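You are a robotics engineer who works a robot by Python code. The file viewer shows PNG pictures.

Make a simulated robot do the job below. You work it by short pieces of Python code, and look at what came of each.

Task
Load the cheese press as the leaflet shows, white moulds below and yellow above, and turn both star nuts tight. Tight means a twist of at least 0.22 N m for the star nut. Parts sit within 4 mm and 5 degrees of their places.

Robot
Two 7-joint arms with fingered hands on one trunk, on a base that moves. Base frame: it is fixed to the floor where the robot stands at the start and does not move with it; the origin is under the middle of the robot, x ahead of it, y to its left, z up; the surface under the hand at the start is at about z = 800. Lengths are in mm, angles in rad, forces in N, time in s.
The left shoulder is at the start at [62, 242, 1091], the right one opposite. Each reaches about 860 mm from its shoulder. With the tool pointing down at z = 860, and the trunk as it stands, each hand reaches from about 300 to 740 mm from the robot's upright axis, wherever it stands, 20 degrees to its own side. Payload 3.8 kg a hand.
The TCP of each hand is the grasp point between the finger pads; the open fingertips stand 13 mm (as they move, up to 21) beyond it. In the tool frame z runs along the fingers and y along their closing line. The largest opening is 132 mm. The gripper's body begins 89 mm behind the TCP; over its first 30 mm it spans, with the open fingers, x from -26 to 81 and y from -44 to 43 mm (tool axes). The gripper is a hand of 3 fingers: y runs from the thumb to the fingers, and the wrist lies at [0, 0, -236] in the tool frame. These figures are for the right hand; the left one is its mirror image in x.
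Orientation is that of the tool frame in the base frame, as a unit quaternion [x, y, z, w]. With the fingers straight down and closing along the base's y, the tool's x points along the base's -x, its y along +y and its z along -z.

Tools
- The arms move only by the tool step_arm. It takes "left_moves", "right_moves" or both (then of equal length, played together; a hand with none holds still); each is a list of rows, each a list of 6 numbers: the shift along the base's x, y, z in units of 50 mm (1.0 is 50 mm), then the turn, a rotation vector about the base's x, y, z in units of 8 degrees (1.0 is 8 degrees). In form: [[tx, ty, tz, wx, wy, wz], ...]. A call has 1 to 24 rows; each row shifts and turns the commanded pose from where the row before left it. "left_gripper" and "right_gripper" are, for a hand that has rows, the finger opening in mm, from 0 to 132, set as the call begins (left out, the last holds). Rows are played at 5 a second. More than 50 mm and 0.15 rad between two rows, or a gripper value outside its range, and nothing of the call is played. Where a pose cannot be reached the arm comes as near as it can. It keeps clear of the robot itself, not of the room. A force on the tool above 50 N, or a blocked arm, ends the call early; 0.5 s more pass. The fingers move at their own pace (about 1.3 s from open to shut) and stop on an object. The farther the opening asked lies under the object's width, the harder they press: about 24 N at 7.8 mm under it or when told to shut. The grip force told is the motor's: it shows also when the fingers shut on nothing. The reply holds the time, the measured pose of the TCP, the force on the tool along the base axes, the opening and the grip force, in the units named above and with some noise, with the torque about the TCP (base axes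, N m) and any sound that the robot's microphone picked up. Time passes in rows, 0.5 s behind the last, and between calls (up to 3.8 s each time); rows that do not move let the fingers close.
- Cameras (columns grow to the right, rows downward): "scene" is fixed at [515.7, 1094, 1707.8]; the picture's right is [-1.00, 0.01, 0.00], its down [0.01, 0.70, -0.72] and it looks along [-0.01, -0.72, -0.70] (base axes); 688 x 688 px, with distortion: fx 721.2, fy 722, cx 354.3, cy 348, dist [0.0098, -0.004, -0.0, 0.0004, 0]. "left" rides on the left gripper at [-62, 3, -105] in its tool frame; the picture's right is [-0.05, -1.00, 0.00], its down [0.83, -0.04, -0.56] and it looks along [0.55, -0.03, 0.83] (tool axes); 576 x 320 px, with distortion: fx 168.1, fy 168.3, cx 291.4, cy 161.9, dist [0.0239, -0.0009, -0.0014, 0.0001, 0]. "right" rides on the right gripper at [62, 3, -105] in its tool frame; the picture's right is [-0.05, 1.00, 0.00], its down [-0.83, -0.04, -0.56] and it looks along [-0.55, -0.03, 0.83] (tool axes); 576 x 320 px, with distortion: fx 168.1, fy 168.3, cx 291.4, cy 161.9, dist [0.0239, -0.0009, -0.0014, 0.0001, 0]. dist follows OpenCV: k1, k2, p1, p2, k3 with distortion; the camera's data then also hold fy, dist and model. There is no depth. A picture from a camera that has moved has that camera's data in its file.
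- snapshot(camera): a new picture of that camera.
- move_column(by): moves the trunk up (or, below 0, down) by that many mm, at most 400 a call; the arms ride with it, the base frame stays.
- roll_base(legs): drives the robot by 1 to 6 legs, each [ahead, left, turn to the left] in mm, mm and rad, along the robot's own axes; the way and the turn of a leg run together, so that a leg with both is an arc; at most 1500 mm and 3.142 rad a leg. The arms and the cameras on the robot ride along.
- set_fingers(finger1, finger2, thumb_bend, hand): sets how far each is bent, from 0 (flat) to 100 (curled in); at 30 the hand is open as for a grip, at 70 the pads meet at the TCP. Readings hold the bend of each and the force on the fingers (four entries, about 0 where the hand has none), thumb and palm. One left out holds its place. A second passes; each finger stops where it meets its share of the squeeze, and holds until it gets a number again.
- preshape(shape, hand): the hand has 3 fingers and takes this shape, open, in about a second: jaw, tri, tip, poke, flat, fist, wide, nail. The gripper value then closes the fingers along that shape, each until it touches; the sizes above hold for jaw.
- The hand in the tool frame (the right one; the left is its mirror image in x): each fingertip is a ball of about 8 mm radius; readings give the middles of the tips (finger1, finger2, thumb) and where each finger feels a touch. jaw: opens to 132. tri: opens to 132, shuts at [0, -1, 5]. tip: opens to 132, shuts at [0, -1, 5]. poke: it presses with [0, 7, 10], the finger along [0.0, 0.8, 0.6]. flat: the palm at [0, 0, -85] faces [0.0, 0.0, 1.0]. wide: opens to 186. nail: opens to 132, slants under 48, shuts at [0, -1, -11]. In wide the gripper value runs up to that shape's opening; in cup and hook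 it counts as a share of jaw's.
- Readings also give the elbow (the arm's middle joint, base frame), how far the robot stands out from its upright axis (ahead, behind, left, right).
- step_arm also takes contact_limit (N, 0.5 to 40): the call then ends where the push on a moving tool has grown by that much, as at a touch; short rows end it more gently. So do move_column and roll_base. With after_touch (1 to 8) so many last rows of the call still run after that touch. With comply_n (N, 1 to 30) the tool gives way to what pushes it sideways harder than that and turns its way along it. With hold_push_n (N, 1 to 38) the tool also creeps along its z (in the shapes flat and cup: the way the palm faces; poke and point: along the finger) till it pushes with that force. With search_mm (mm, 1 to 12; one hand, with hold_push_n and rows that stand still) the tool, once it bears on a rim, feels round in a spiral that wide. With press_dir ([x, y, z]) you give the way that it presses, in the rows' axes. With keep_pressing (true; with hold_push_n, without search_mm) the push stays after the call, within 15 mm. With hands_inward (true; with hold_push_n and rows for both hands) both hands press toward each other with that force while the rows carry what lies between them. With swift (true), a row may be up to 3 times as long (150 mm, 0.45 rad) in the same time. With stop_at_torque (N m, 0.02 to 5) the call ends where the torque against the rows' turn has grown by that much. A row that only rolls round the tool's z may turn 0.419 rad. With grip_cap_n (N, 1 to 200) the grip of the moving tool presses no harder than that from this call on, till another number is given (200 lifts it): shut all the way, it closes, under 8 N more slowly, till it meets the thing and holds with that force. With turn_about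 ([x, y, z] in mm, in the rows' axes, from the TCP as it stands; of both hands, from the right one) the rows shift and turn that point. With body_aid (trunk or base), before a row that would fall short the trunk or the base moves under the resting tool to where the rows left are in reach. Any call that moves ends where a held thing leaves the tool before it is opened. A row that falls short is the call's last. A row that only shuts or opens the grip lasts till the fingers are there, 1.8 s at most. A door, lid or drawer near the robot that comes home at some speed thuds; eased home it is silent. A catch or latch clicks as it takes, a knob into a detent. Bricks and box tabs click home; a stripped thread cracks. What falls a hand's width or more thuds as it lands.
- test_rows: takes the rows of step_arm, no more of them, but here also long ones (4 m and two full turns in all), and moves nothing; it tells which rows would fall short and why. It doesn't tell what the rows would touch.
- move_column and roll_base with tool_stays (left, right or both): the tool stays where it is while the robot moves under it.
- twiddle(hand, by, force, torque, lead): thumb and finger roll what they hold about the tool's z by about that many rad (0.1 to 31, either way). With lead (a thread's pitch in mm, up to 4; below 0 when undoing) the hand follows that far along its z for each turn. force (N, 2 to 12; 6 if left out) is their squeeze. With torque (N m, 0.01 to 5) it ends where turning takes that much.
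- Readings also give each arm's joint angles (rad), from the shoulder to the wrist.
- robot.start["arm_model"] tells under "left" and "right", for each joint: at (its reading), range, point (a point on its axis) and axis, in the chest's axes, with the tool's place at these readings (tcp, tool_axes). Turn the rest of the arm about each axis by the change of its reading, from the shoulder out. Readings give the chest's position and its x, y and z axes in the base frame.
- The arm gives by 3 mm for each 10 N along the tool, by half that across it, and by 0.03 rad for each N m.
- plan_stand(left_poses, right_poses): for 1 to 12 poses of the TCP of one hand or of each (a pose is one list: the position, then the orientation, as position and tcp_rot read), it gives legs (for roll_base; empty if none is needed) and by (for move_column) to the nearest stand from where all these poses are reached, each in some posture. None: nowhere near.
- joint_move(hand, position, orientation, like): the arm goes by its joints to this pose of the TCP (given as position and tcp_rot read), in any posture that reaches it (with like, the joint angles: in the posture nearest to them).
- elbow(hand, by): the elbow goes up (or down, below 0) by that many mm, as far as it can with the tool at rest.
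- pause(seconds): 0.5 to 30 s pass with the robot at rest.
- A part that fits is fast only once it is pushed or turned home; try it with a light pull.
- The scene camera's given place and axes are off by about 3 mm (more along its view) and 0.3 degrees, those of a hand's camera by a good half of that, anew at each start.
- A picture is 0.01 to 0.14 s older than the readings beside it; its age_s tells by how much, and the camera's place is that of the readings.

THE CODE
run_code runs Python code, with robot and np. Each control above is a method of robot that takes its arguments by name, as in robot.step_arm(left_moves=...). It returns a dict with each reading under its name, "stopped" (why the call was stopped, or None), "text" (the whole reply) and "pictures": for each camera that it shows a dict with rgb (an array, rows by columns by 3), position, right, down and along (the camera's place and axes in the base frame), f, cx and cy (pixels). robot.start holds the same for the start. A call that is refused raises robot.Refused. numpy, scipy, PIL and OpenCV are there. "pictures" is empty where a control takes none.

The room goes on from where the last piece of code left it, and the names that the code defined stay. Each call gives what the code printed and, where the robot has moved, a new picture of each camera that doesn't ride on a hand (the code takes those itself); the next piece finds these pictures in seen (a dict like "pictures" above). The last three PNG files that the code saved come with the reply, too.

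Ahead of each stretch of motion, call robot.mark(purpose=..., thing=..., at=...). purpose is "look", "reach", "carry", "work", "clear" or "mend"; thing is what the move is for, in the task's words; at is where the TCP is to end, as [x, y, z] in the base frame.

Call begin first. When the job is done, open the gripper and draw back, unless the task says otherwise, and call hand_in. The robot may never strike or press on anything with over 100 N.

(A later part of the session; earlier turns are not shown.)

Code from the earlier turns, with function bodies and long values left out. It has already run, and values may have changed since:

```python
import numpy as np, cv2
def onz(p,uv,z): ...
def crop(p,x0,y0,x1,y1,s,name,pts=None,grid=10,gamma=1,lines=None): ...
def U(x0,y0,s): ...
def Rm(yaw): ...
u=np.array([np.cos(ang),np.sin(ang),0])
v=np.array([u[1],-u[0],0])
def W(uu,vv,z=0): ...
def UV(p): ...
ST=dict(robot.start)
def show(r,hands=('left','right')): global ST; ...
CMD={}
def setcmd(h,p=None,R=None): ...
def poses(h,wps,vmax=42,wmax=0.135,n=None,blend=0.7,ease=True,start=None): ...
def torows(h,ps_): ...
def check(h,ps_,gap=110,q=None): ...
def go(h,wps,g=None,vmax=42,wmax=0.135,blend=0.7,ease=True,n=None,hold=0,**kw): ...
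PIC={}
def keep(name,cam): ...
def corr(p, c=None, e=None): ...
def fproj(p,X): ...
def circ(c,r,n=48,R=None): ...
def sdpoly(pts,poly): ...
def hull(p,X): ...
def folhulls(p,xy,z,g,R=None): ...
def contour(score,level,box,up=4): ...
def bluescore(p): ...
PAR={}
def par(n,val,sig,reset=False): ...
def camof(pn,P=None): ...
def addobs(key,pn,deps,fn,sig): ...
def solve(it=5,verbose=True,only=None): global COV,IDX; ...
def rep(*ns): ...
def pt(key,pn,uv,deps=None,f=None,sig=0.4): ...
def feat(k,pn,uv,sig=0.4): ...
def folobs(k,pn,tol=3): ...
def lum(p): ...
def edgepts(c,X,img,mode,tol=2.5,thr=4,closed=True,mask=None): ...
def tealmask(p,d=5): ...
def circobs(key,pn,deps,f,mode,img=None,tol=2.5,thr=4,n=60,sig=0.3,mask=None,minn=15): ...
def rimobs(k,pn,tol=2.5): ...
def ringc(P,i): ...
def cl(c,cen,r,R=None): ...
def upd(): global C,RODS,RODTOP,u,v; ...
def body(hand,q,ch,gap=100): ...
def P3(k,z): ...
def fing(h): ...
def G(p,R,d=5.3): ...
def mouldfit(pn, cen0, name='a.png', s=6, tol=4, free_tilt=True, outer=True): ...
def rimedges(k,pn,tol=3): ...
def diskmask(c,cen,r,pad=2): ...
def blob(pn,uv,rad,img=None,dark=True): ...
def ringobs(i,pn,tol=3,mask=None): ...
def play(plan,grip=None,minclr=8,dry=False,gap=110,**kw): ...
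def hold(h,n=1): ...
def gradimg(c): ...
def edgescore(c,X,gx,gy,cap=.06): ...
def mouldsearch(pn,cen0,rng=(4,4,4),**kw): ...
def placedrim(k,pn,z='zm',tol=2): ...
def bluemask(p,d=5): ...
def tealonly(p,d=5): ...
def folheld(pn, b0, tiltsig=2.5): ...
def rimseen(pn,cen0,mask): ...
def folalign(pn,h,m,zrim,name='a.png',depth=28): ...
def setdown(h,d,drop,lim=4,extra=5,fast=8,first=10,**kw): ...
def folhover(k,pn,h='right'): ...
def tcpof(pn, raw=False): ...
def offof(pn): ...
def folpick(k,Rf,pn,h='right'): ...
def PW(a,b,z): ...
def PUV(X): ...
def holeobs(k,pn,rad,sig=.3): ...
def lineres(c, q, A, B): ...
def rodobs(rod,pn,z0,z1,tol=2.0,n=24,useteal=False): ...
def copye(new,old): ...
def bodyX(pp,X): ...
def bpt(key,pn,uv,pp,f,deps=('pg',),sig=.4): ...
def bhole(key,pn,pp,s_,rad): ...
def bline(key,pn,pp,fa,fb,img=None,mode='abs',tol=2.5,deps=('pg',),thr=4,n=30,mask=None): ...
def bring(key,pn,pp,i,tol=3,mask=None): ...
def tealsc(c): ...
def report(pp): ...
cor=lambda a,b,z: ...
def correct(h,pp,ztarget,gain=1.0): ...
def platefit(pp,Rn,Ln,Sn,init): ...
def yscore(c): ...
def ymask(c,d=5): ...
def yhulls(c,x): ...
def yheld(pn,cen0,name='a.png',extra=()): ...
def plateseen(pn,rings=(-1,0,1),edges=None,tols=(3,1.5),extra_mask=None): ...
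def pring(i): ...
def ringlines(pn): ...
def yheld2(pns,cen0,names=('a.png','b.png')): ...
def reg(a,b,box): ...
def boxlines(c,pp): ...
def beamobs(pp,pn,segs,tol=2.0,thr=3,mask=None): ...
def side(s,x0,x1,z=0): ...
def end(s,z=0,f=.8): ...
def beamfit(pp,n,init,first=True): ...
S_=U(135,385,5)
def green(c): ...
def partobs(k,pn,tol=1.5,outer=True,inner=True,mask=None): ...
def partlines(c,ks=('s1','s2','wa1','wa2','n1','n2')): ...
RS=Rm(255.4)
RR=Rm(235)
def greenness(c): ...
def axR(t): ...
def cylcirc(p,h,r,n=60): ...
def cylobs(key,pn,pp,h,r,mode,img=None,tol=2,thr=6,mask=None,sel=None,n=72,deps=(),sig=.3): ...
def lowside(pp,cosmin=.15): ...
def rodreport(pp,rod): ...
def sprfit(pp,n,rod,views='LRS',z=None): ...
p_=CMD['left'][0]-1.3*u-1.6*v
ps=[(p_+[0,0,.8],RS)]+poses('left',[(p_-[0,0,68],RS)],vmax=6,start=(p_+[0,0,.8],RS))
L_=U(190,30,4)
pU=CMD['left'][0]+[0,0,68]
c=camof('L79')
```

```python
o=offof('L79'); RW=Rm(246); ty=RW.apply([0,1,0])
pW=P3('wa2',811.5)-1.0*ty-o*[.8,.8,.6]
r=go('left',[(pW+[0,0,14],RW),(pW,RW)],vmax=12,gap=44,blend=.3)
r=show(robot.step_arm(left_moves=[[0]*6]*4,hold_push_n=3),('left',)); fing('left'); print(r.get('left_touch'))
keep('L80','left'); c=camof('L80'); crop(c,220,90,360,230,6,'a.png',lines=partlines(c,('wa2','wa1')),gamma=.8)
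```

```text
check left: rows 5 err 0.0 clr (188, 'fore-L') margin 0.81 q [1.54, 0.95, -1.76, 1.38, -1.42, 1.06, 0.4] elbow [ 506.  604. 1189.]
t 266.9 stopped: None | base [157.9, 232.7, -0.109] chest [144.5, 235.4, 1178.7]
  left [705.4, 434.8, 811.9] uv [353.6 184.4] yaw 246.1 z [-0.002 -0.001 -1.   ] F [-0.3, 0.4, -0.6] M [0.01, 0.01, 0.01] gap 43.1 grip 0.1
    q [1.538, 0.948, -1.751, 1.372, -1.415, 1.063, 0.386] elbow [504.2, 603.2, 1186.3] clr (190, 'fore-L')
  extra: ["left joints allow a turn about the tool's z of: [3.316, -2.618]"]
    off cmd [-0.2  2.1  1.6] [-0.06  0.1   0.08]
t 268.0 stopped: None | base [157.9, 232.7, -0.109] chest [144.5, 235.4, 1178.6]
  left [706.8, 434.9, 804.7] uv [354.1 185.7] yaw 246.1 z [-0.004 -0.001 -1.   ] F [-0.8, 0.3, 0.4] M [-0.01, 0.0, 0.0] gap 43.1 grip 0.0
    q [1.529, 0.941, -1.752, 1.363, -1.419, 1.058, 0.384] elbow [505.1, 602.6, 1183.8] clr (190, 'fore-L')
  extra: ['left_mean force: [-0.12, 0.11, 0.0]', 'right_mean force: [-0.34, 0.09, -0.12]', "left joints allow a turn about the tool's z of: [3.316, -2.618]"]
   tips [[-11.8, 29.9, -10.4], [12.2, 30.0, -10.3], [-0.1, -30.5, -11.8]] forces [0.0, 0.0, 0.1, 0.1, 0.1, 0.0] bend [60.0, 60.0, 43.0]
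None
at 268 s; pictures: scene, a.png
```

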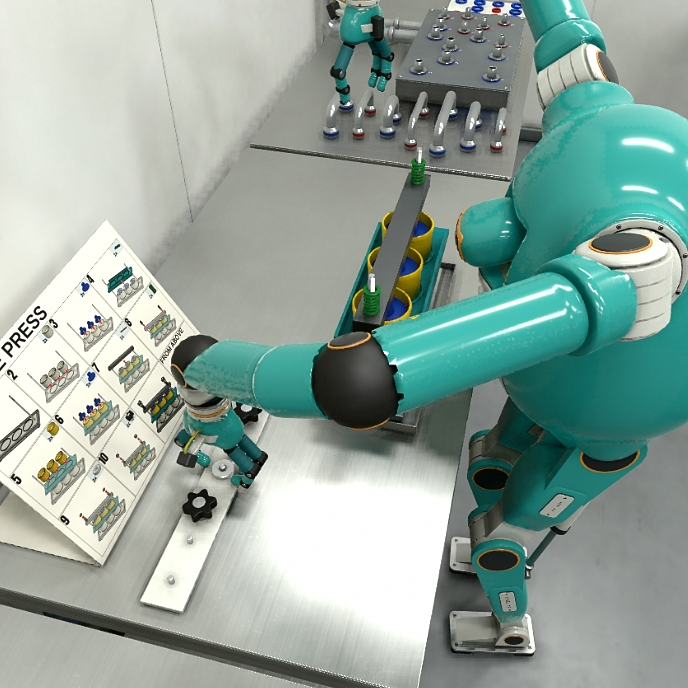

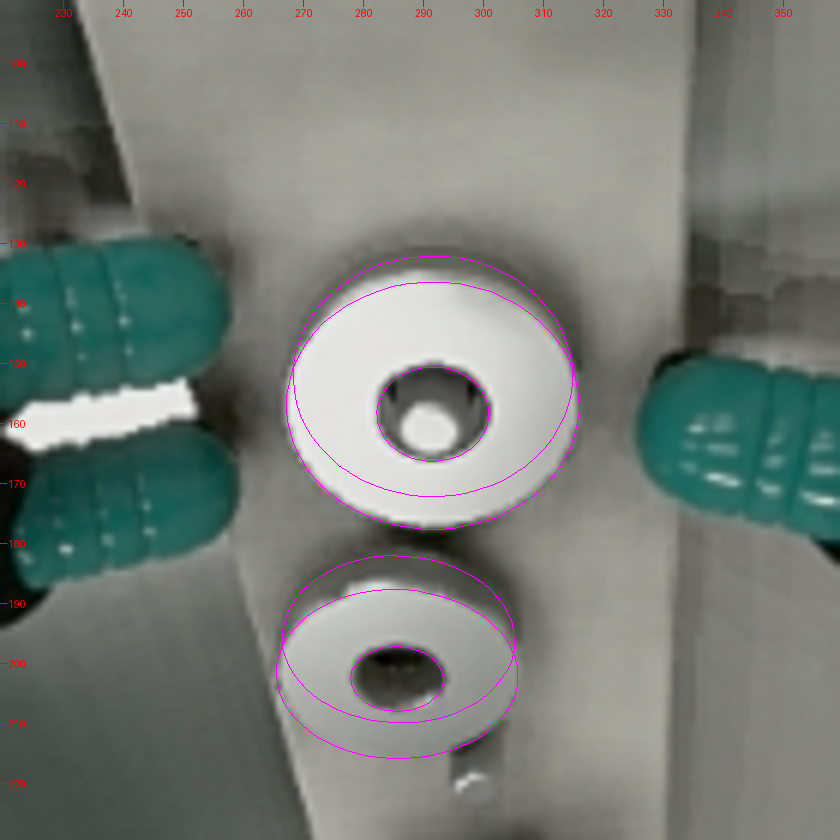

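```python
r=show(robot.step_arm(left_moves=[[0]*6]*4,hold_push_n=3),('left',)); fing('left'); print(r.get('left_touch'))
if r['left_mean force'][2]>1.2:
    r=show(robot.step_arm(left_moves=[[0]*6]*5,left_gripper=0,grip_cap_n=5,hold_push_n=3),('left',)); fing('left'); print(r.get('left_touch'))
keep('L81','left'); c=camof('L81'); crop(c,220,90,360,230,6,'a.png',lines=partlines(c,('wa2','wa1')),gamma=.8)
```

```text
t 269.2 stopped: None | base [157.9, 232.7, -0.109] chest [144.2, 235.4, 1178.7]
  left [707.1, 434.9, 805.2] uv [354.1 186. ] yaw 246.1 z [-0.004 -0.001 -1.   ] F [0.1, 0.6, 4.1] M [0.06, 0.07, -0.04] gap 43.3 grip 0.1
    q [1.527, 0.939, -1.751, 1.36, -1.417, 1.058, 0.382] elbow [504.5, 602.6, 1184.2] clr (190, 'fore-L')
  extra: ['left_mean force: [-0.41, 0.26, 2.82]', 'left_touch: [[-11.9, 25.7, -2.9], [10.3, 25.7, -3.3], [-0.6, -29.5, -2.9]]', 'right_mean force: [0.16, 0.08, 0.09]', "left joints allow a turn about the tool's z of: [3.316, -2.618]"]
   tips [[-11.8, 29.9, -10.4], [12.2, 30.0, -10.3], [-0.1, -30.5, -11.8]] forces [1.9, 2.3, 0.0, 0.0, 0.3, 0.0] bend [60.0, 60.0, 42.0]
[[-11.9, 25.7, -2.9], [10.3, 25.7, -3.3], [-0.6, -29.5, -2.9]]
t 270.7 stopped: None | base [157.9, 232.7, -0.109] chest [144.3, 235.3, 1178.7]
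  left [706.3, 434.9, 805.4] uv [353.9 185.2] yaw 246.1 z [-0.002 -0.001 -1.   ] F [0.0, -0.1, 3.7] M [-0.01, 0.0, -0.02] gap 26.0 grip 5.4
    q [1.525, 0.939, -1.752, 1.361, -1.421, 1.054, 0.384] elbow [504.5, 602.6, 1184.2] clr (190, 'fore-L')
  extra: ['left_mean force: [-0.2, 0.18, 2.69]', 'left_touch: [[-11.3, 15.5, -7.6], [8.8, 14.4, -7.7], [-1.0, -18.1, -9.7]]', 'right_mean force: [0.16, 0.09, 0.09]', "left joints allow a turn about the tool's z of: [3.316, -2.618]"]
   tips [[-12.2, 20.2, -11.5], [11.6, 19.5, -10.8], [0.1, -23.5, -12.1]] forces [2.8, 2.2, 0.1, 0.1, 4.6, 0.0] bend [68.0, 69.0, 49.0]
[[-11.3, 15.5, -7.6], [8.8, 14.4, -7.7], [-1.0, -18.1, -9.7]]
at 271 s; pictures: scene, a.png
```

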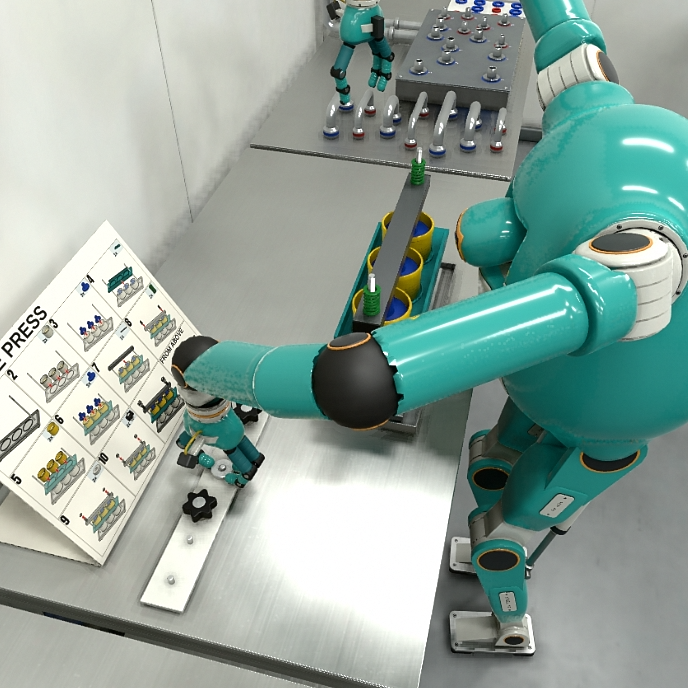

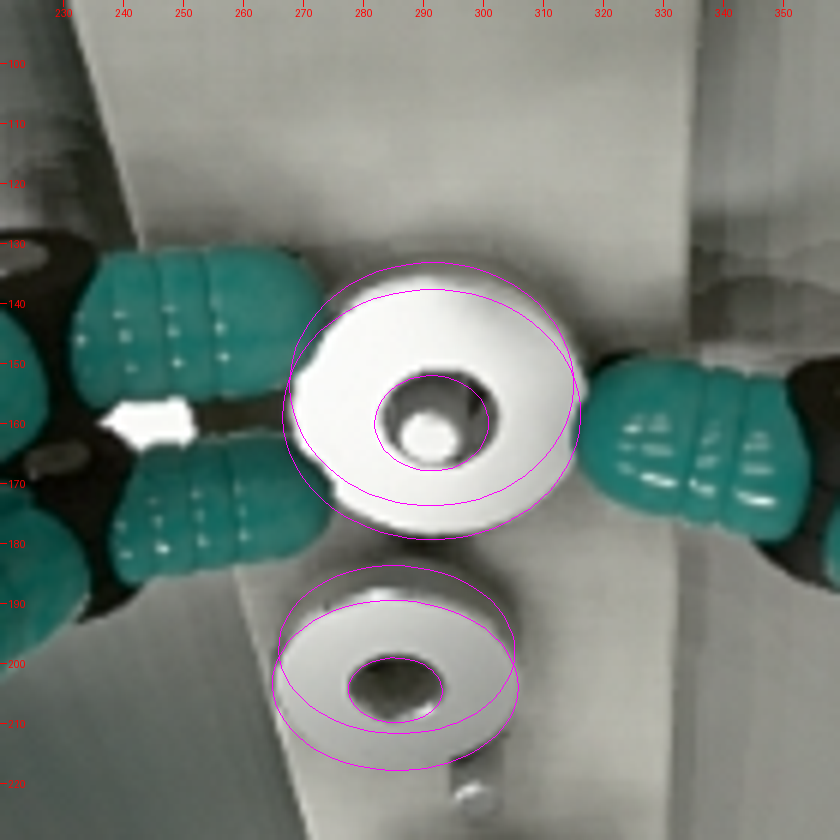

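```python
CMD['left']=(np.r_[CMD['left'][0][:2],803.0],CMD['left'][1])
robot.mark(purpose='carry',thing='washer',at=[float(x) for x in P3('rodR',1058)])
r=go('left',[(CMD['left'][0]+[0,0,32],RW)],vmax=8,gap=30); fing('left'); print(r.get('left_touch'))
keep('L82','left'); c=camof('L82'); crop(c,220,90,360,230,6,'a.png',gamma=.8)
```

```text
check left: rows 6 err 0.0 clr (188, 'fore-L') margin 0.81 q [1.58, 0.98, -1.74, 1.42, -1.41, 1.1, 0.4] elbow [ 503.  609. 1202.]
t 272.4 stopped: None | base [157.9, 232.7, -0.109] chest [144.6, 235.4, 1178.6]
  left [706.4, 435.1, 835.1] uv [354.1 185.3] yaw 246.1 z [-0.002 -0.001 -1.   ] F [-0.8, -0.3, 0.1] M [0.0, -0.02, -0.01] gap 25.9 grip 5.0
    q [1.573, 0.983, -1.735, 1.41, -1.403, 1.103, 0.393] elbow [501.8, 606.4, 1203.0] clr (193, 'fore-L')
  extra: ['left_touch: [[-10.5, 13.0, -11.2], [8.1, 12.6, -9.6], [-1.8, -16.4, -10.9]]', "left joints allow a turn about the tool's z of: [3.316, -2.618]"]
    off cmd [0.8 2.4 0.1] [-0.06  0.1   0.08]
   tips [[-12.2, 20.2, -11.5], [11.6, 19.5, -10.8], [0.1, -23.5, -12.1]] forces [2.3, 1.7, 0.0, 0.0, 3.6, 0.0] bend [69.0, 69.0, 49.0]
[[-10.5, 13.0, -11.2], [8.1, 12.6, -9.6], [-1.8, -16.4, -10.9]]
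at 272 s; pictures: scene, a.png
```

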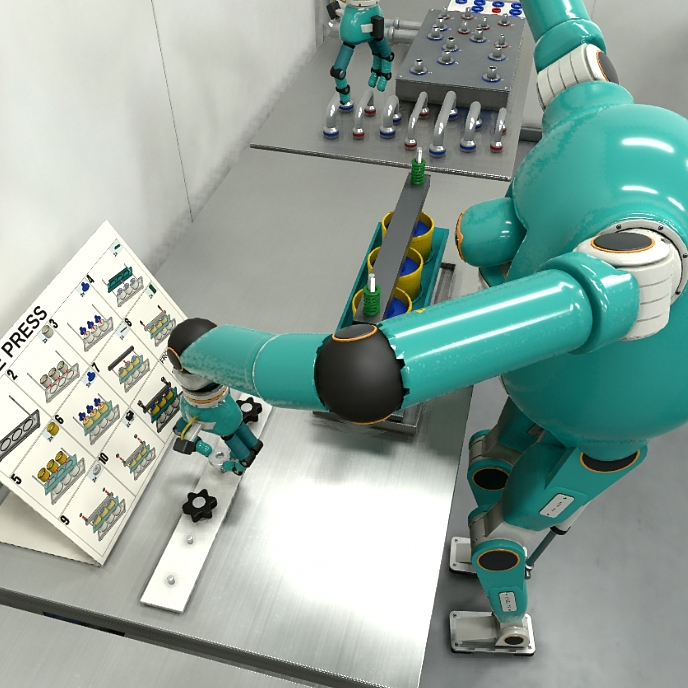

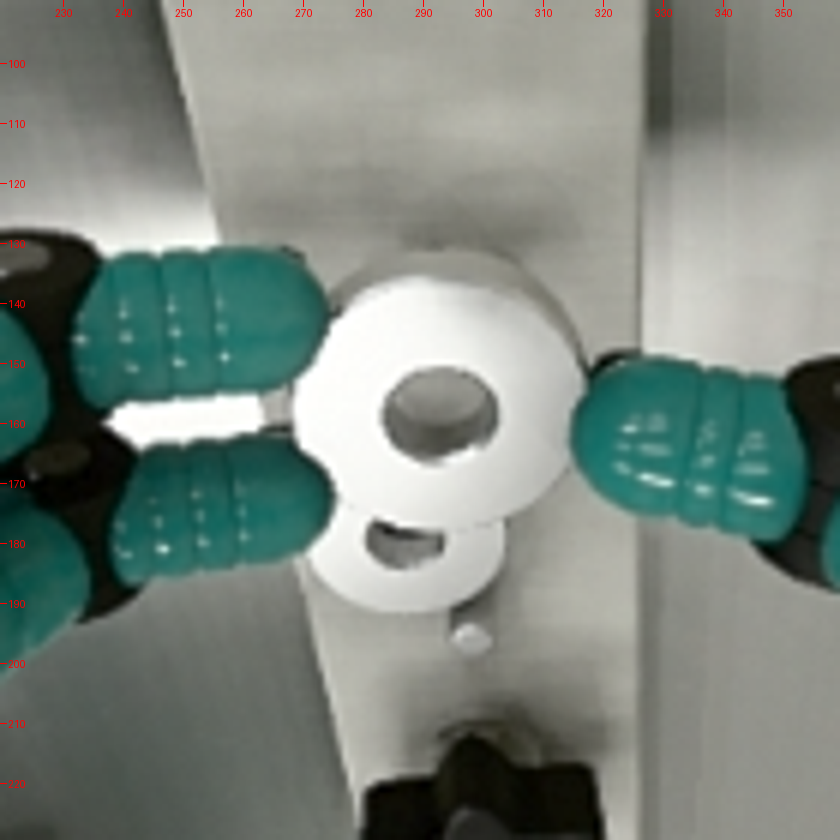

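```python
ty=RR.apply([0,1,0]); pH=P3('rodR',1091)-0.0*ty
go('left',[(W(335,170,940),RW),(W(250,135,1090),Rm(243)),(W(-40,65,1130),Rm(238)),(pH+[0,0,28],RR),(pH,RR)],gap=30,minclr=-99,vmax=40,blend=.6,hold=1); fing('left')
keep('L83','left'); keep('R83','right'); keep('S83','scene')
crop(PIC['L83'],230,90,350,210,7,'a.png',gamma=.8); crop(PIC['R83'],230,190,320,290,9,'b.png',gamma=.8); crop(PIC['S83'],380,110,460,190,10,'c.png')
```

```text
check left: rows 22 err 0.0 clr (7, 'finger-R') margin 0.42 q [2.37, 0.02, -1.42, 1.21, -0.98, 1.44, 1.13] elbow [ 418.  262. 1350.]
t 277.2 stopped: None | base [157.9, 232.7, -0.109] chest [143.6, 234.0, 1179.2]
  left [393.1, -31.5, 1091.1] uv [-176.3   -0.6] yaw 235.2 z [-0.002 -0.001 -1.   ] F [0.3, -0.8, -0.2] M [0.0, 0.0, 0.0] gap 25.6 grip 5.1
    q [2.367, 0.037, -1.412, 1.236, -0.988, 1.44, 1.145] elbow [424.8, 267.1, 1348.8] clr (2, 'finger-R')
  extra: ['left_touch: [[-11.0, 13.0, -11.3], [7.8, 13.6, -9.5], [-2.2, -17.3, -11.1]]', "left joints allow a turn about the tool's z of: [4.189, -2.443]"]
    off cmd [0.3 3.4 0.1] [-0.05  0.1   0.18]
   tips [[-12.2, 20.2, -11.5], [11.6, 19.5, -10.8], [-0.6, -22.9, -11.9]] forces [2.1, 1.3, 0.0, 0.0, 3.3, 0.0] bend [69.0, 69.0, 49.0]
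at 277 s; pictures: scene, a.png, b.png, c.png
```

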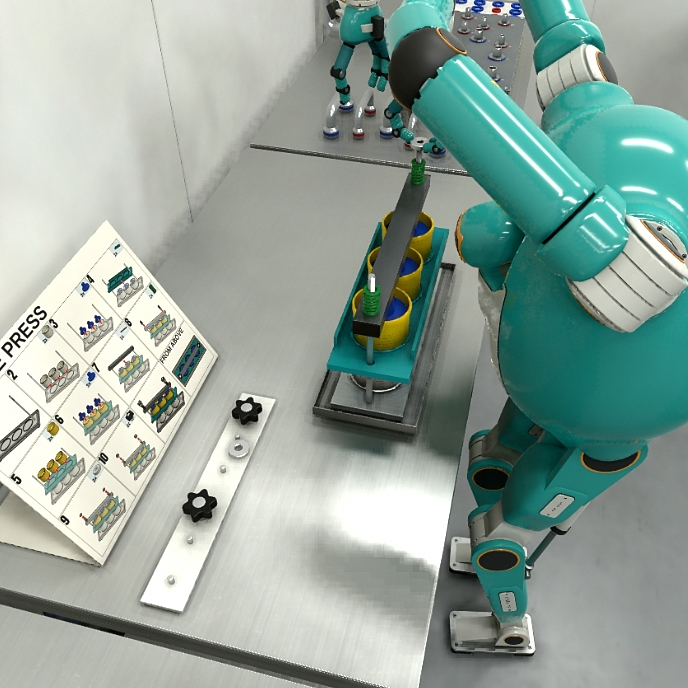

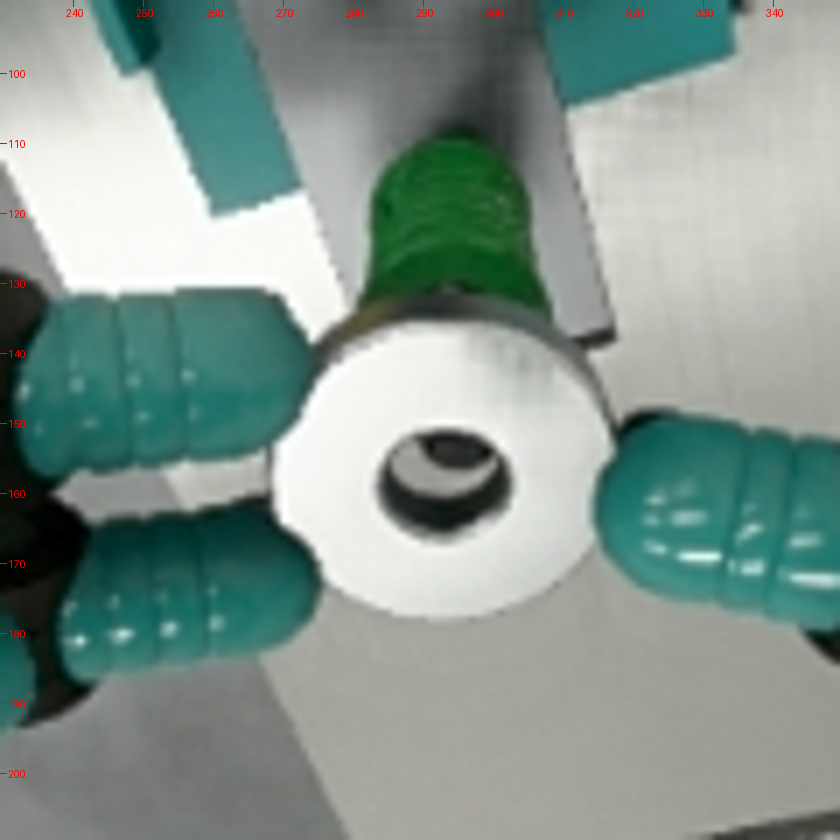

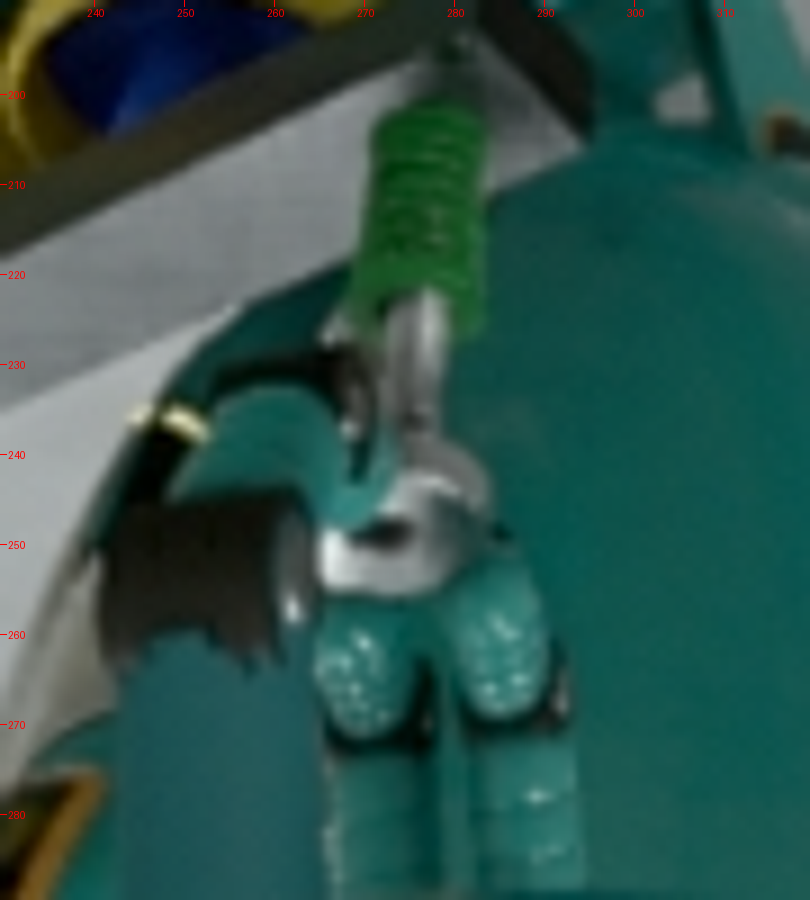

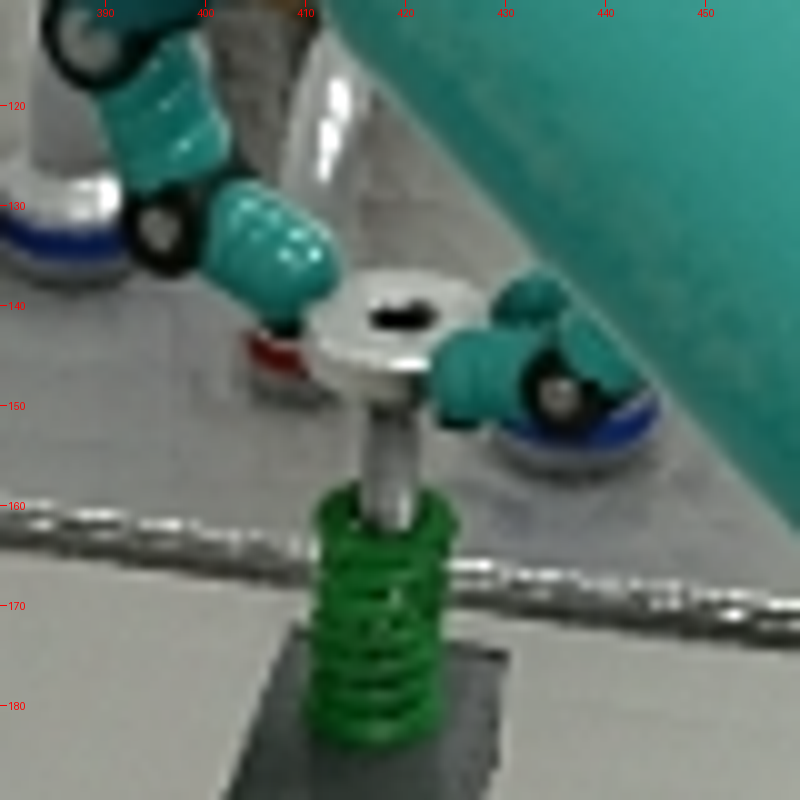

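```python
def seatedspring(pp,rod,pns):
    par(pp,np.r_[PAR[rod],1023,0,0],[1,1,1.5,3,3])
    for tol in(2.5,1.3):
        for pn,top in pns:
            c=camof(pn); g=greenness(c); cylobs(pp+'b',pn,pp,.8,12.2,'down',g,tol,8,sel=lowside(pp,0.0))
            if top: cylobs(pp+'t',pn,pp,38,12.2,'abs',None,tol,8)
        solve(3,verbose=False)
    rodreport(pp,rod)
par('rt',[1087],[1.5])
def rodtop(rod,pn,mode='down',tol=2,r=4.6): return circobs(rod+'top',pn,[rod,'rt'],lambda P:(np.r_[P[rod],P['rt'][0]],r),mode,tol=tol,thr=8,n=30,minn=8)
rodobs('rodR','R73',1066,1084); rodobs('rodR','S79',1066,1084); rodobs('rodR','R83',1066,1080); rodobs('rodR','S83',1066,1082)
c=camof('L73'); print('rodtop L73',blob('L73',(290,133.5),6,dark=False),fproj(c,P3('rodR',1087)))
pt('rodRtopc','L73',blob('L73',(290,133.5),6,dark=False),['rodR','rt'],lambda P:np.r_[P['rodR'],P['rt'][0]],.4)
seatedspring('spR','rodR',[('L73',1),('R73',0),('S79',0),('L83',0),('R83',0),('S83',0)]); rep('rt')
def washfit(pp,n,rod,extra=()):
    gp=np.array(ST['left_position'])+CMD['left'][1].apply([0,-.5,-3]); par(pp,np.r_[gp,0,0],[2,2,1.5,25,25],reset=True); pn='L%d'%n
    for p_,uv in extra: pt(pp+'c',p_,uv,[pp],lambda P:P[pp][:3]+axR(P[pp][3:5])@[0,0,7.3],.5)
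    for tol in(3,2,1.3):
        c=camof(pn); q=np.vstack([cylobs(pp+'t',pn,pp,7.3,16.2,'down',None,tol,10,mask=tealonly(c,2)),cylobs(pp+'i',pn,pp,7.3,6.3,'up',None,tol,10)])
        solve(3,verbose=False)
    d=rodreport(pp,rod)
    for p_,f in zip([pn]+[e[0] for e in extra],'abc'):
        c=camof(p_); L=[fproj(c,cylcirc(PAR[pp],h_,r_)) for h_,r_ in((0,16.2),(7.3,16.2),(7.3,6.3))]+[cl(c,P3(rod,z_),5) for z_ in(1062,1087)]+[fproj(c,cylcirc(PAR['sp'+rod[-1]],h_,12.2)) for h_ in(0,38)]
        A=np.vstack(L); b=np.r_[np.maximum(A.min(0)-10,0),A.max(0)+10].astype(int); crop(c,*b,10,f+'.png',lines=L,pts=q if p_==pn else None,gamma=.8)
    return d
d=washfit('wp1',83,'rodR',[('S83',U(380,110,10)(404,316)),('R83',U(230,190,9)(384,535))])
```

```text
rodR R73 24 off -0.2 sd 0.08
rodR S79 21 off -0.0 sd 0.22
rodR R83 24 off -0.1 sd 0.11
rodR S83 24 off 0.2 sd 0.47
rodtop L73 [290.07027517 134.06281682] [[290.38369927 131.08124964]]
bottom [ 392.5  -34.4 1022.8] off u,v 0.35 -0.35 tilt deg u,v [-0.  0.]
spR [ 3.9250e+02 -3.4400e+01  1.0228e+03  4.0000e-01 -4.0000e-01] +- [0.2 0.3 0.5 2.8 2.8]
rt [1088.4] +- [1.]
bottom [ 392.5  -30.7 1094.1] off u,v 3.9 -1.26 tilt deg u,v [0.3 0.7]
wp1 [ 392.5  -30.7 1094.1   13.4    2.7] +- [ 0.3  0.4  0.6 16.9 14.9]
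at 277 s; pictures: a.png, b.png, c.png
```

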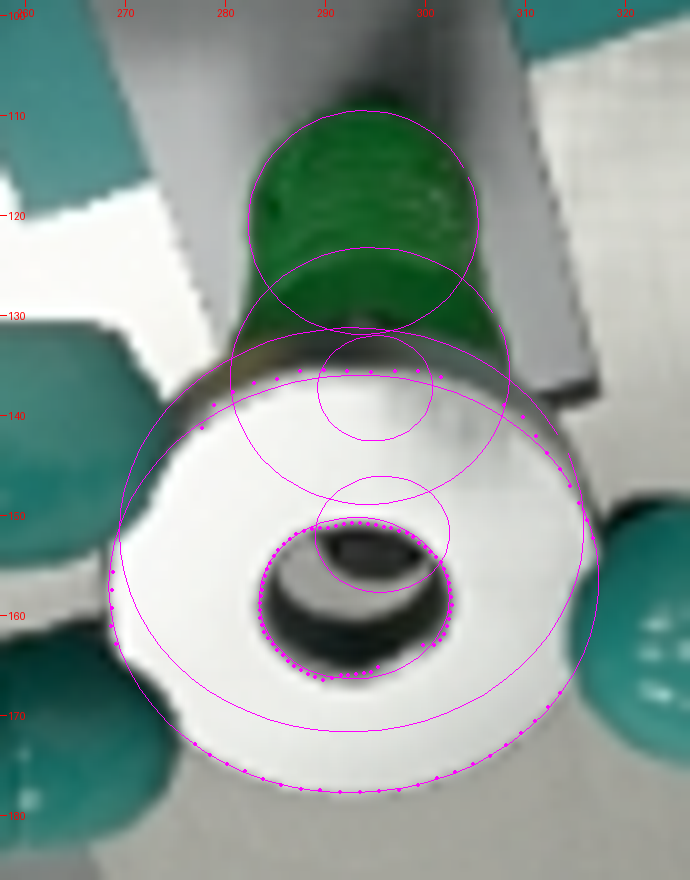

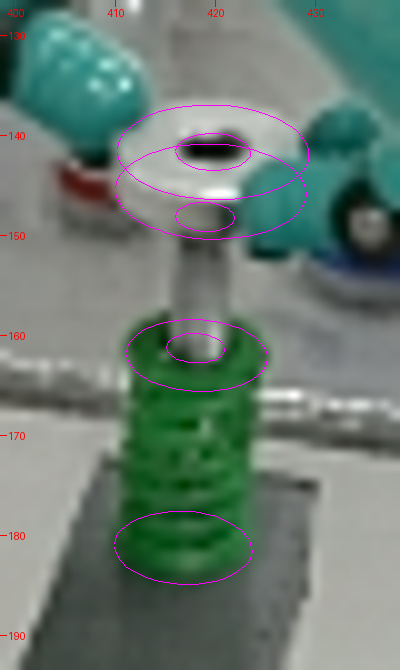

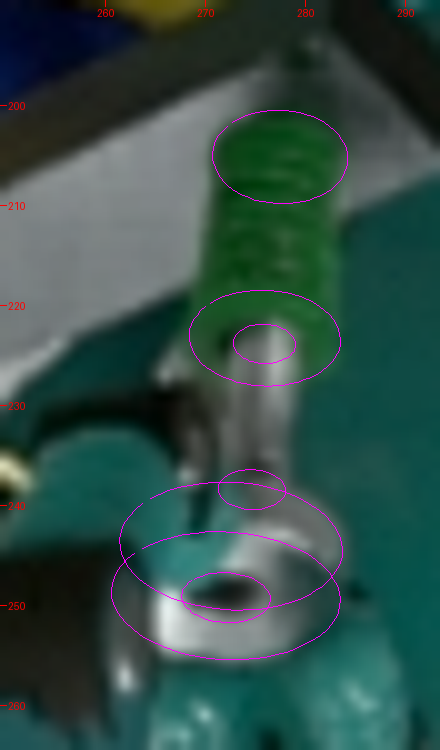

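```python
r=go('left',[(CMD['left'][0]-0.9*d-[0,0,3.5],RR)],n=1,hold=1,gap=30,minclr=-99)
keep('L84','left'); keep('R84','right'); keep('S84','scene')
rodobs('rodR','R84',1066,1078); rodobs('rodR','S84',1066,1078)
seatedspring('spR','rodR',[('L84',0),('R84',0),('S84',0)])
d=washfit('wp2',84,'rodR',[('S84',blob('S84',fproj(camof('S84'),P3('rodR',1098))[0],3.5)+[0,.4])])
```

```text
check left: rows 2 err 0.0 clr (7, 'finger-R') margin 0.41 q [2.36, 0.01, -1.42, 1.2, -0.99, 1.44, 1.13] elbow [ 418.  259. 1346.]
t 278.0 stopped: None | base [157.9, 232.7, -0.109] chest [143.6, 234.1, 1179.2]
  left [392.7, -34.8, 1088.1] uv [-1.795e+02 -1.000e-01] yaw 235.2 z [-0.002 -0.001 -1.   ] F [0.4, 0.5, -1.0] M [0.0, 0.0, 0.02] gap 25.6 grip 5.4
    q [2.365, 0.021, -1.415, 1.213, -0.99, 1.44, 1.136] elbow [421.4, 263.5, 1347.4] clr (5, 'finger-R')
  extra: ['left_touch: [[-9.4, 13.1, -10.9], [8.5, 13.5, -9.7], [-2.6, -17.3, -11.2]]', "left joints allow a turn about the tool's z of: [4.189, -2.443]"]
    off cmd [-0.4  3.7  0.6] [-0.05  0.1   0.18]
rodR R84 19 off 0.1 sd 0.24
rodR S84 24 off 0.1 sd 0.43
bottom [ 392.4  -34.7 1022.7] off u,v 0.06 -0.38 tilt deg u,v [0. 0.]
spR [ 3.9240e+02 -3.4700e+01  1.0227e+03  5.0000e-01  1.0000e-01] +- [0.2 0.3 0.5 2.8 2.8]
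bottom [ 393.6  -34.8 1090.6] off u,v 0.2 0.82 tilt deg u,v [0.4 1. ]
wp2 [ 393.6  -34.8 1090.6   18.1    2.7] +- [ 0.4  0.5  0.8 17.2 15.4]
at 278 s; pictures: scene, a.png, b.png
```

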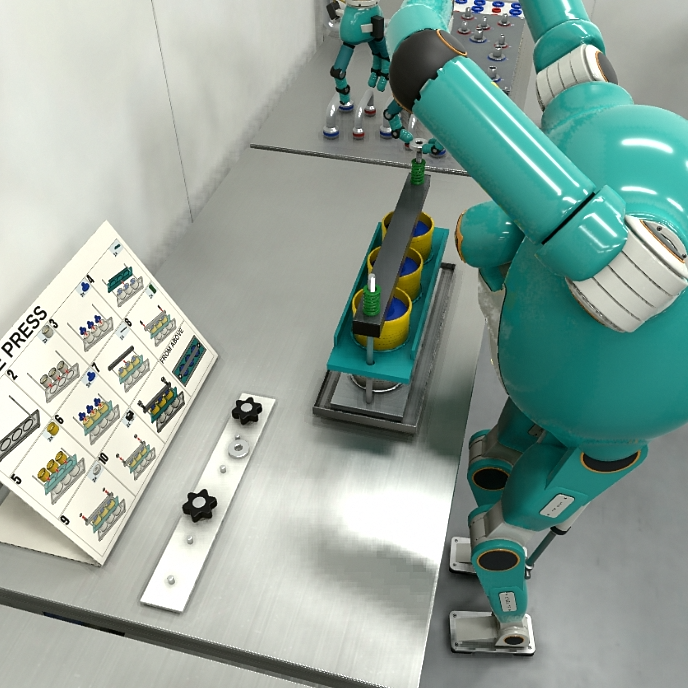

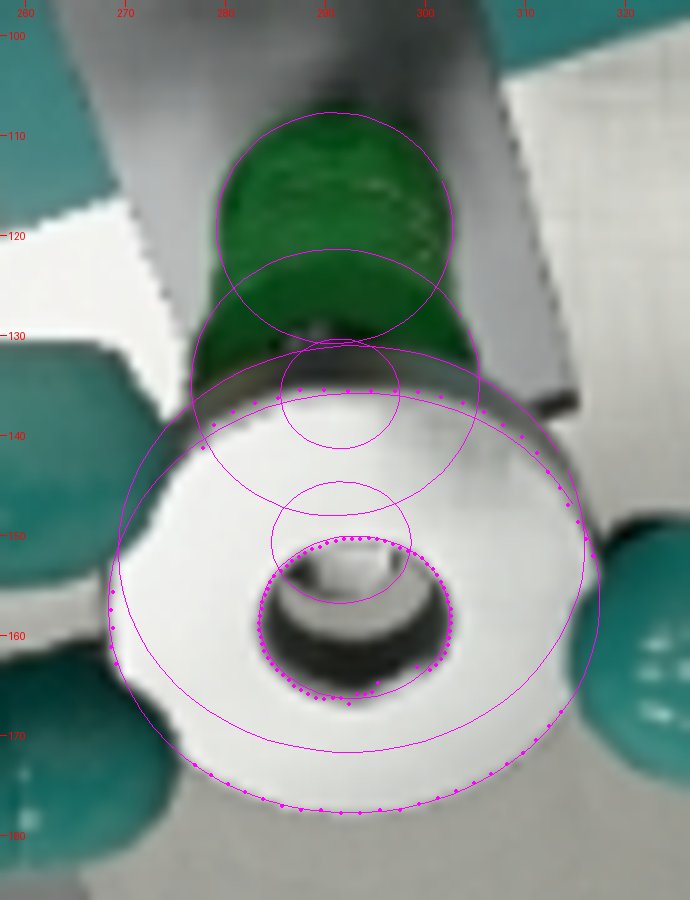

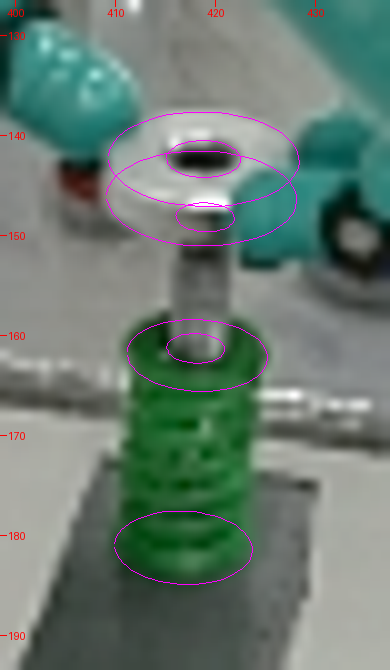

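```python
p_=CMD['left'][0]-0.6*v
ps=[(p_-[0,0,z_],RR) for z_ in(1.5,3.5,6,9,13,18,23,27,30,32,33.5)]
r=play({'left':ps},gap=30,minclr=-99,contact_limit=3); fing('left')
keep('L85','left'); keep('R85','right'); keep('S85','scene')
crop(PIC['L85'],230,90,350,210,7,'a.png',gamma=.8); crop(PIC['R85'],230,190,320,290,9,'b.png',gamma=.8); crop(PIC['S85'],380,110,460,190,10,'c.png')
```

```text
check left: rows 11 err 0.0 clr (7, 'finger-R') margin 0.39 q [2.32, -0.01, -1.46, 1.24, -1.02, 1.38, 1.15] elbow [ 424.  256. 1332.]
t 280.7 stopped: stopped in row 11 (left hand): the force on the tool changed by as much as was asked; the commanded pose now lies on the row's line, as far along as the tool got | base [157.9, 232.7, -0.109] chest [143.6, 234.1, 1179.2]
  left [391.7, -36.4, 1059.5] uv [-181.3   -0.7] yaw 235.2 z [ 0.001 -0.002 -1.   ] F [1.1, -0.3, 1.0] M [-0.04, 0.0, 0.0] gap 26.1 grip 5.0
    q [2.332, 0.002, -1.447, 1.243, -1.019, 1.388, 1.157] elbow [423.7, 260.8, 1335.5] clr (6, 'finger-R')
  extra: ['left_touch: [[-9.5, 12.9, -11.6], [7.5, 13.2, -8.4], [-2.1, -16.9, -12.2]]', "left joints allow a turn about the tool's z of: [4.189, -2.443]", "stopped in row 11 (left hand): the force on the tool changed by as much as was asked; the commanded pose now lies on the row's line, as far along as the tool got"]
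    off cmd [-0.8  2.   0. ] [-0.1  -0.05  0.18]
   tips [[-12.2, 20.2, -11.5], [12.1, 19.0, -12.3], [-0.4, -23.3, -12.9]] forces [2.8, 2.1, 0.0, 0.0, 4.1, 0.1] bend [69.0, 69.0, 50.0]
at 281 s; pictures: scene, a.png, b.png, c.png
```

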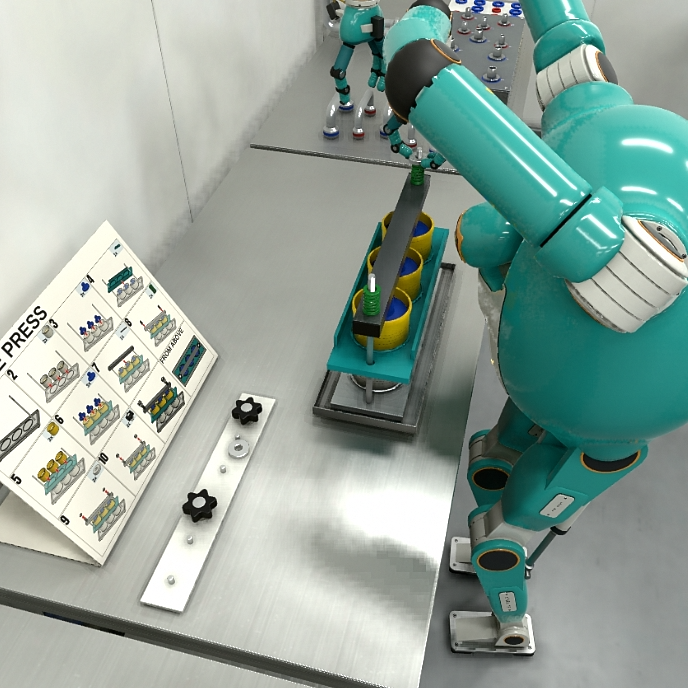

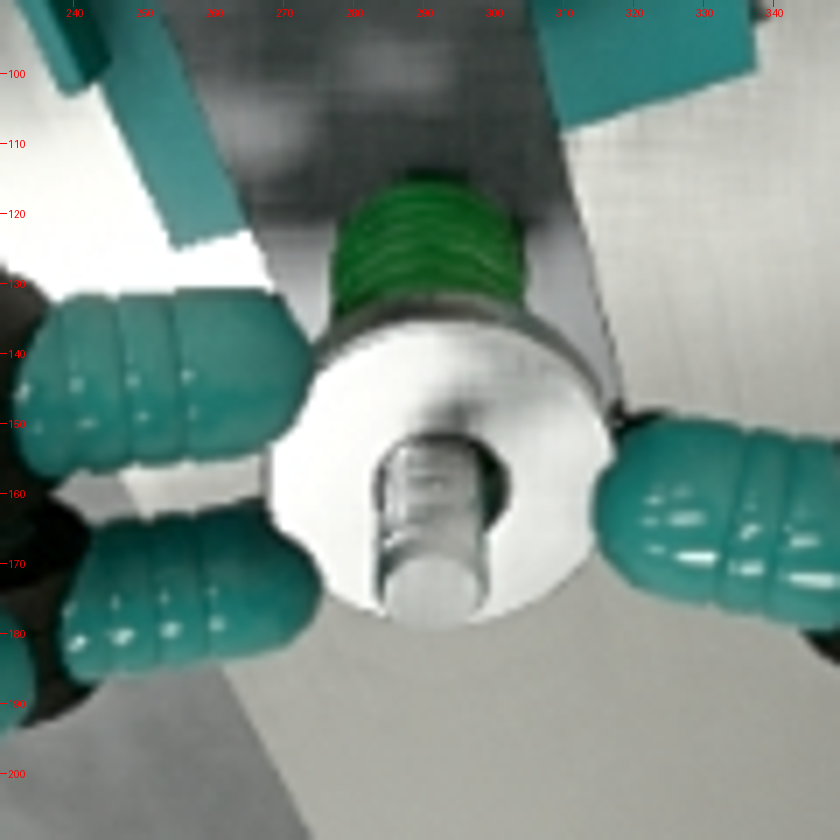

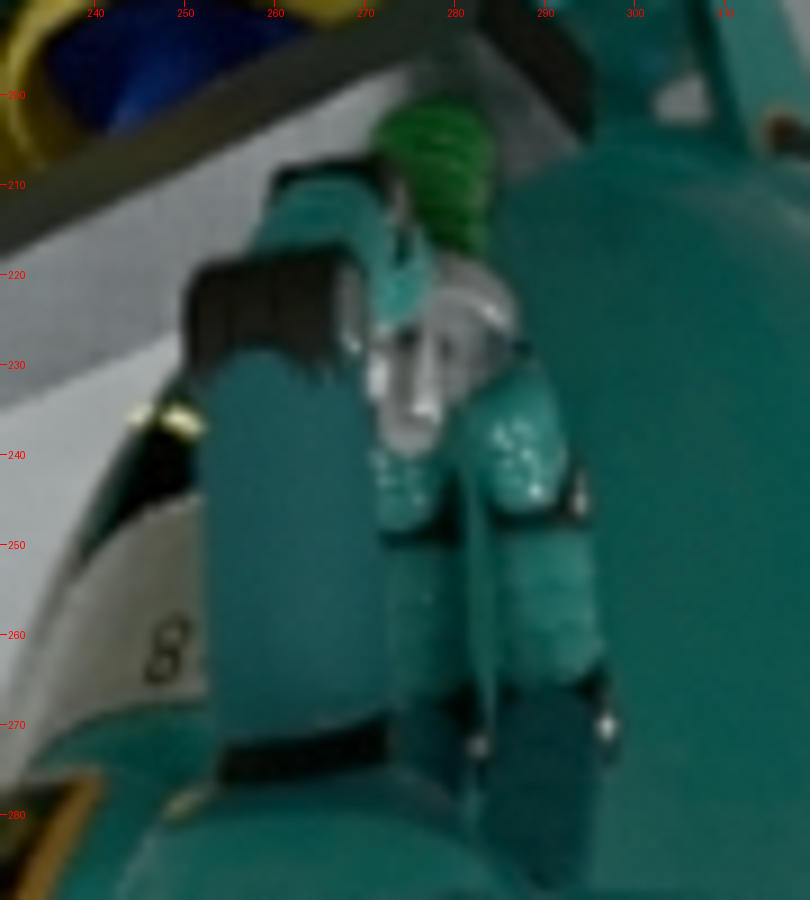

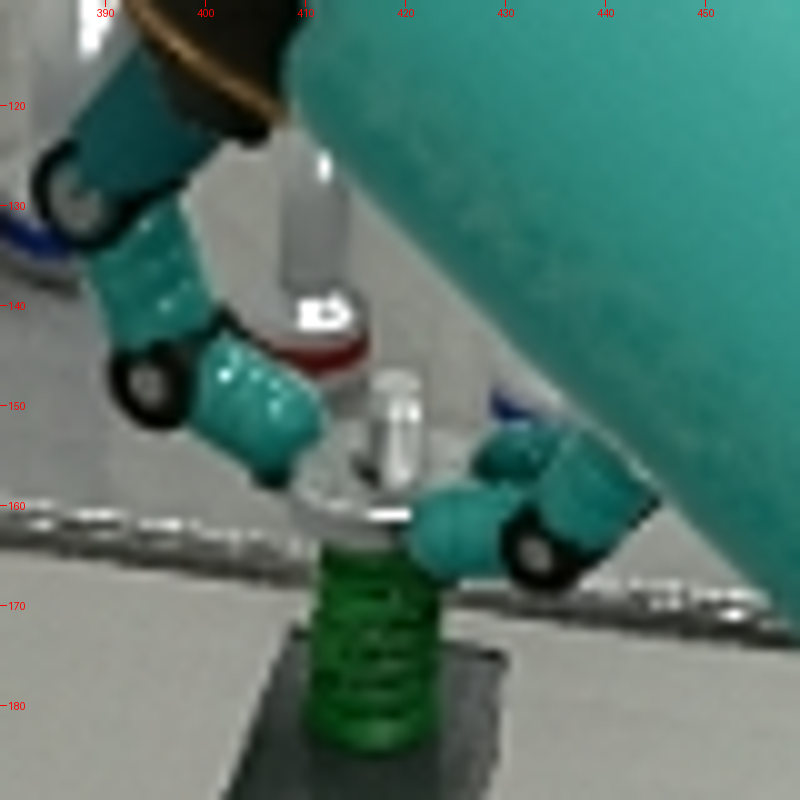

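```python
pU=CMD['left'][0]+[0,0,48]
robot.mark(purpose='clear',thing='washer on right rod',at=[float(x) for x in pU])
play({'left':hold('left',3)+poses('left',[(pU,RR)],vmax=24)},{'left':46},gap=46,minclr=-99)
keep('L86','left'); keep('R86','right'); keep('S86','scene')
robot.mark(purpose='reach',thing='washer',at=[float(x) for x in P3('wa1',805)])
pW=P3('wa1',822)+3.8*v-np.array([0.3,1.8,1.0])
go('left',[(W(-100,60,1125),Rm(238)),(W(190,150,1075),Rm(250)),(W(300,178,920),RS),(pW+[0,0,30],RS),(pW,RS)],g=36,gap=70,minclr=-99,vmax=44,hold=1); fing('left')
keep('L87','left')
for tol in(3,1.5):
    for k in('wa1','n1'): partobs(k,'L87',tol)
    solve(3,verbose=False)
rep('wa1','wg','n1','ng','e_L87'); print(offof('L87'))
c=camof('L87'); crop(c,220,90,360,240,6,'a.png',lines=partlines(c,('wa1','n1')),gamma=.8); crop(PIC['L86'],230,70,350,210,6,'b.png',gamma=.8); crop(PIC['R86'],230,180,320,280,9,'c.png',gamma=.8)
```

```text
check left: rows 7 err 0.0 clr (15, 'finger-R') margin 0.40 q [2.39, 0.02, -1.39, 1.17, -0.97, 1.48, 1.11] elbow [ 414.  260. 1354.]
t 283.3 stopped: None | base [157.9, 232.7, -0.109] chest [143.6, 234.0, 1179.2]
  left [394.2, -34.9, 1108.2] uv [-179.3    1.3] yaw 235.2 z [ 0.001 -0.002 -1.   ] F [-0.2, -0.3, -0.3] M [0.01, 0.03, 0.01] gap 44.4 grip 0.0
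    q [2.388, 0.028, -1.391, 1.185, -0.974, 1.478, 1.122] elbow [416.2, 265.0, 1352.5] clr (16, 'finger-R')
  extra: ["left joints allow a turn about the tool's z of: [4.189, -2.443]"]
    off cmd [1.7 3.5 0.7] [-0.1  -0.05  0.18]
  check left: rows 19 err 0.0 clr (23, 'finger-R') margin 0.48 q [1.6, 0.91, -1.78, 1.46, -1.43, 1.06, 0.68] elbow [ 511.  587. 1199.]
t 287.2 stopped: None | base [157.9, 232.7, -0.109] chest [143.1, 234.2, 1179.7]
  left [687.9, 396.0, 821.6] uv [311.6 177.2] yaw 255.5 z [ 0.  0. -1.] F [0.3, 0.0, 0.1] M [-0.01, 0.01, -0.01] gap 36.5 grip 0.0
    q [1.595, 0.918, -1.777, 1.468, -1.436, 1.058, 0.686] elbow [511.8, 589.2, 1203.1] clr (160, 'fore-L')
  extra: ["left joints allow a turn about the tool's z of: [3.665, -2.269]"]
    off cmd [-1.5  2.7  0.6] [0.   0.   0.06]
   tips [[-11.9, 26.4, -10.9], [11.8, 26.4, -10.5], [-0.3, -26.4, -11.7]] forces [0.1, 0.1, 0.0, 0.0, 0.1, 0.0] bend [63.0, 64.0, 47.0]
wa1 [686.1 396. ] +- [0.2 0.3]
wg [815.3  16.4   6.3] +- [0.5 0.1 0. ]
n1 [677.5 333.1] +- [0.2 0.4]
ng [838.2   9. ] +- [0.5 0.1]
e_L87 [-0.6 -0.2  0.   0.2 -0.5  0.3] +- [0.3 0.3 0.4 1.4 1.4 1.4]
[-1.01105774  2.04568355  1.24085673]
at 287 s; pictures: scene, a.png, b.png, c.png
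```

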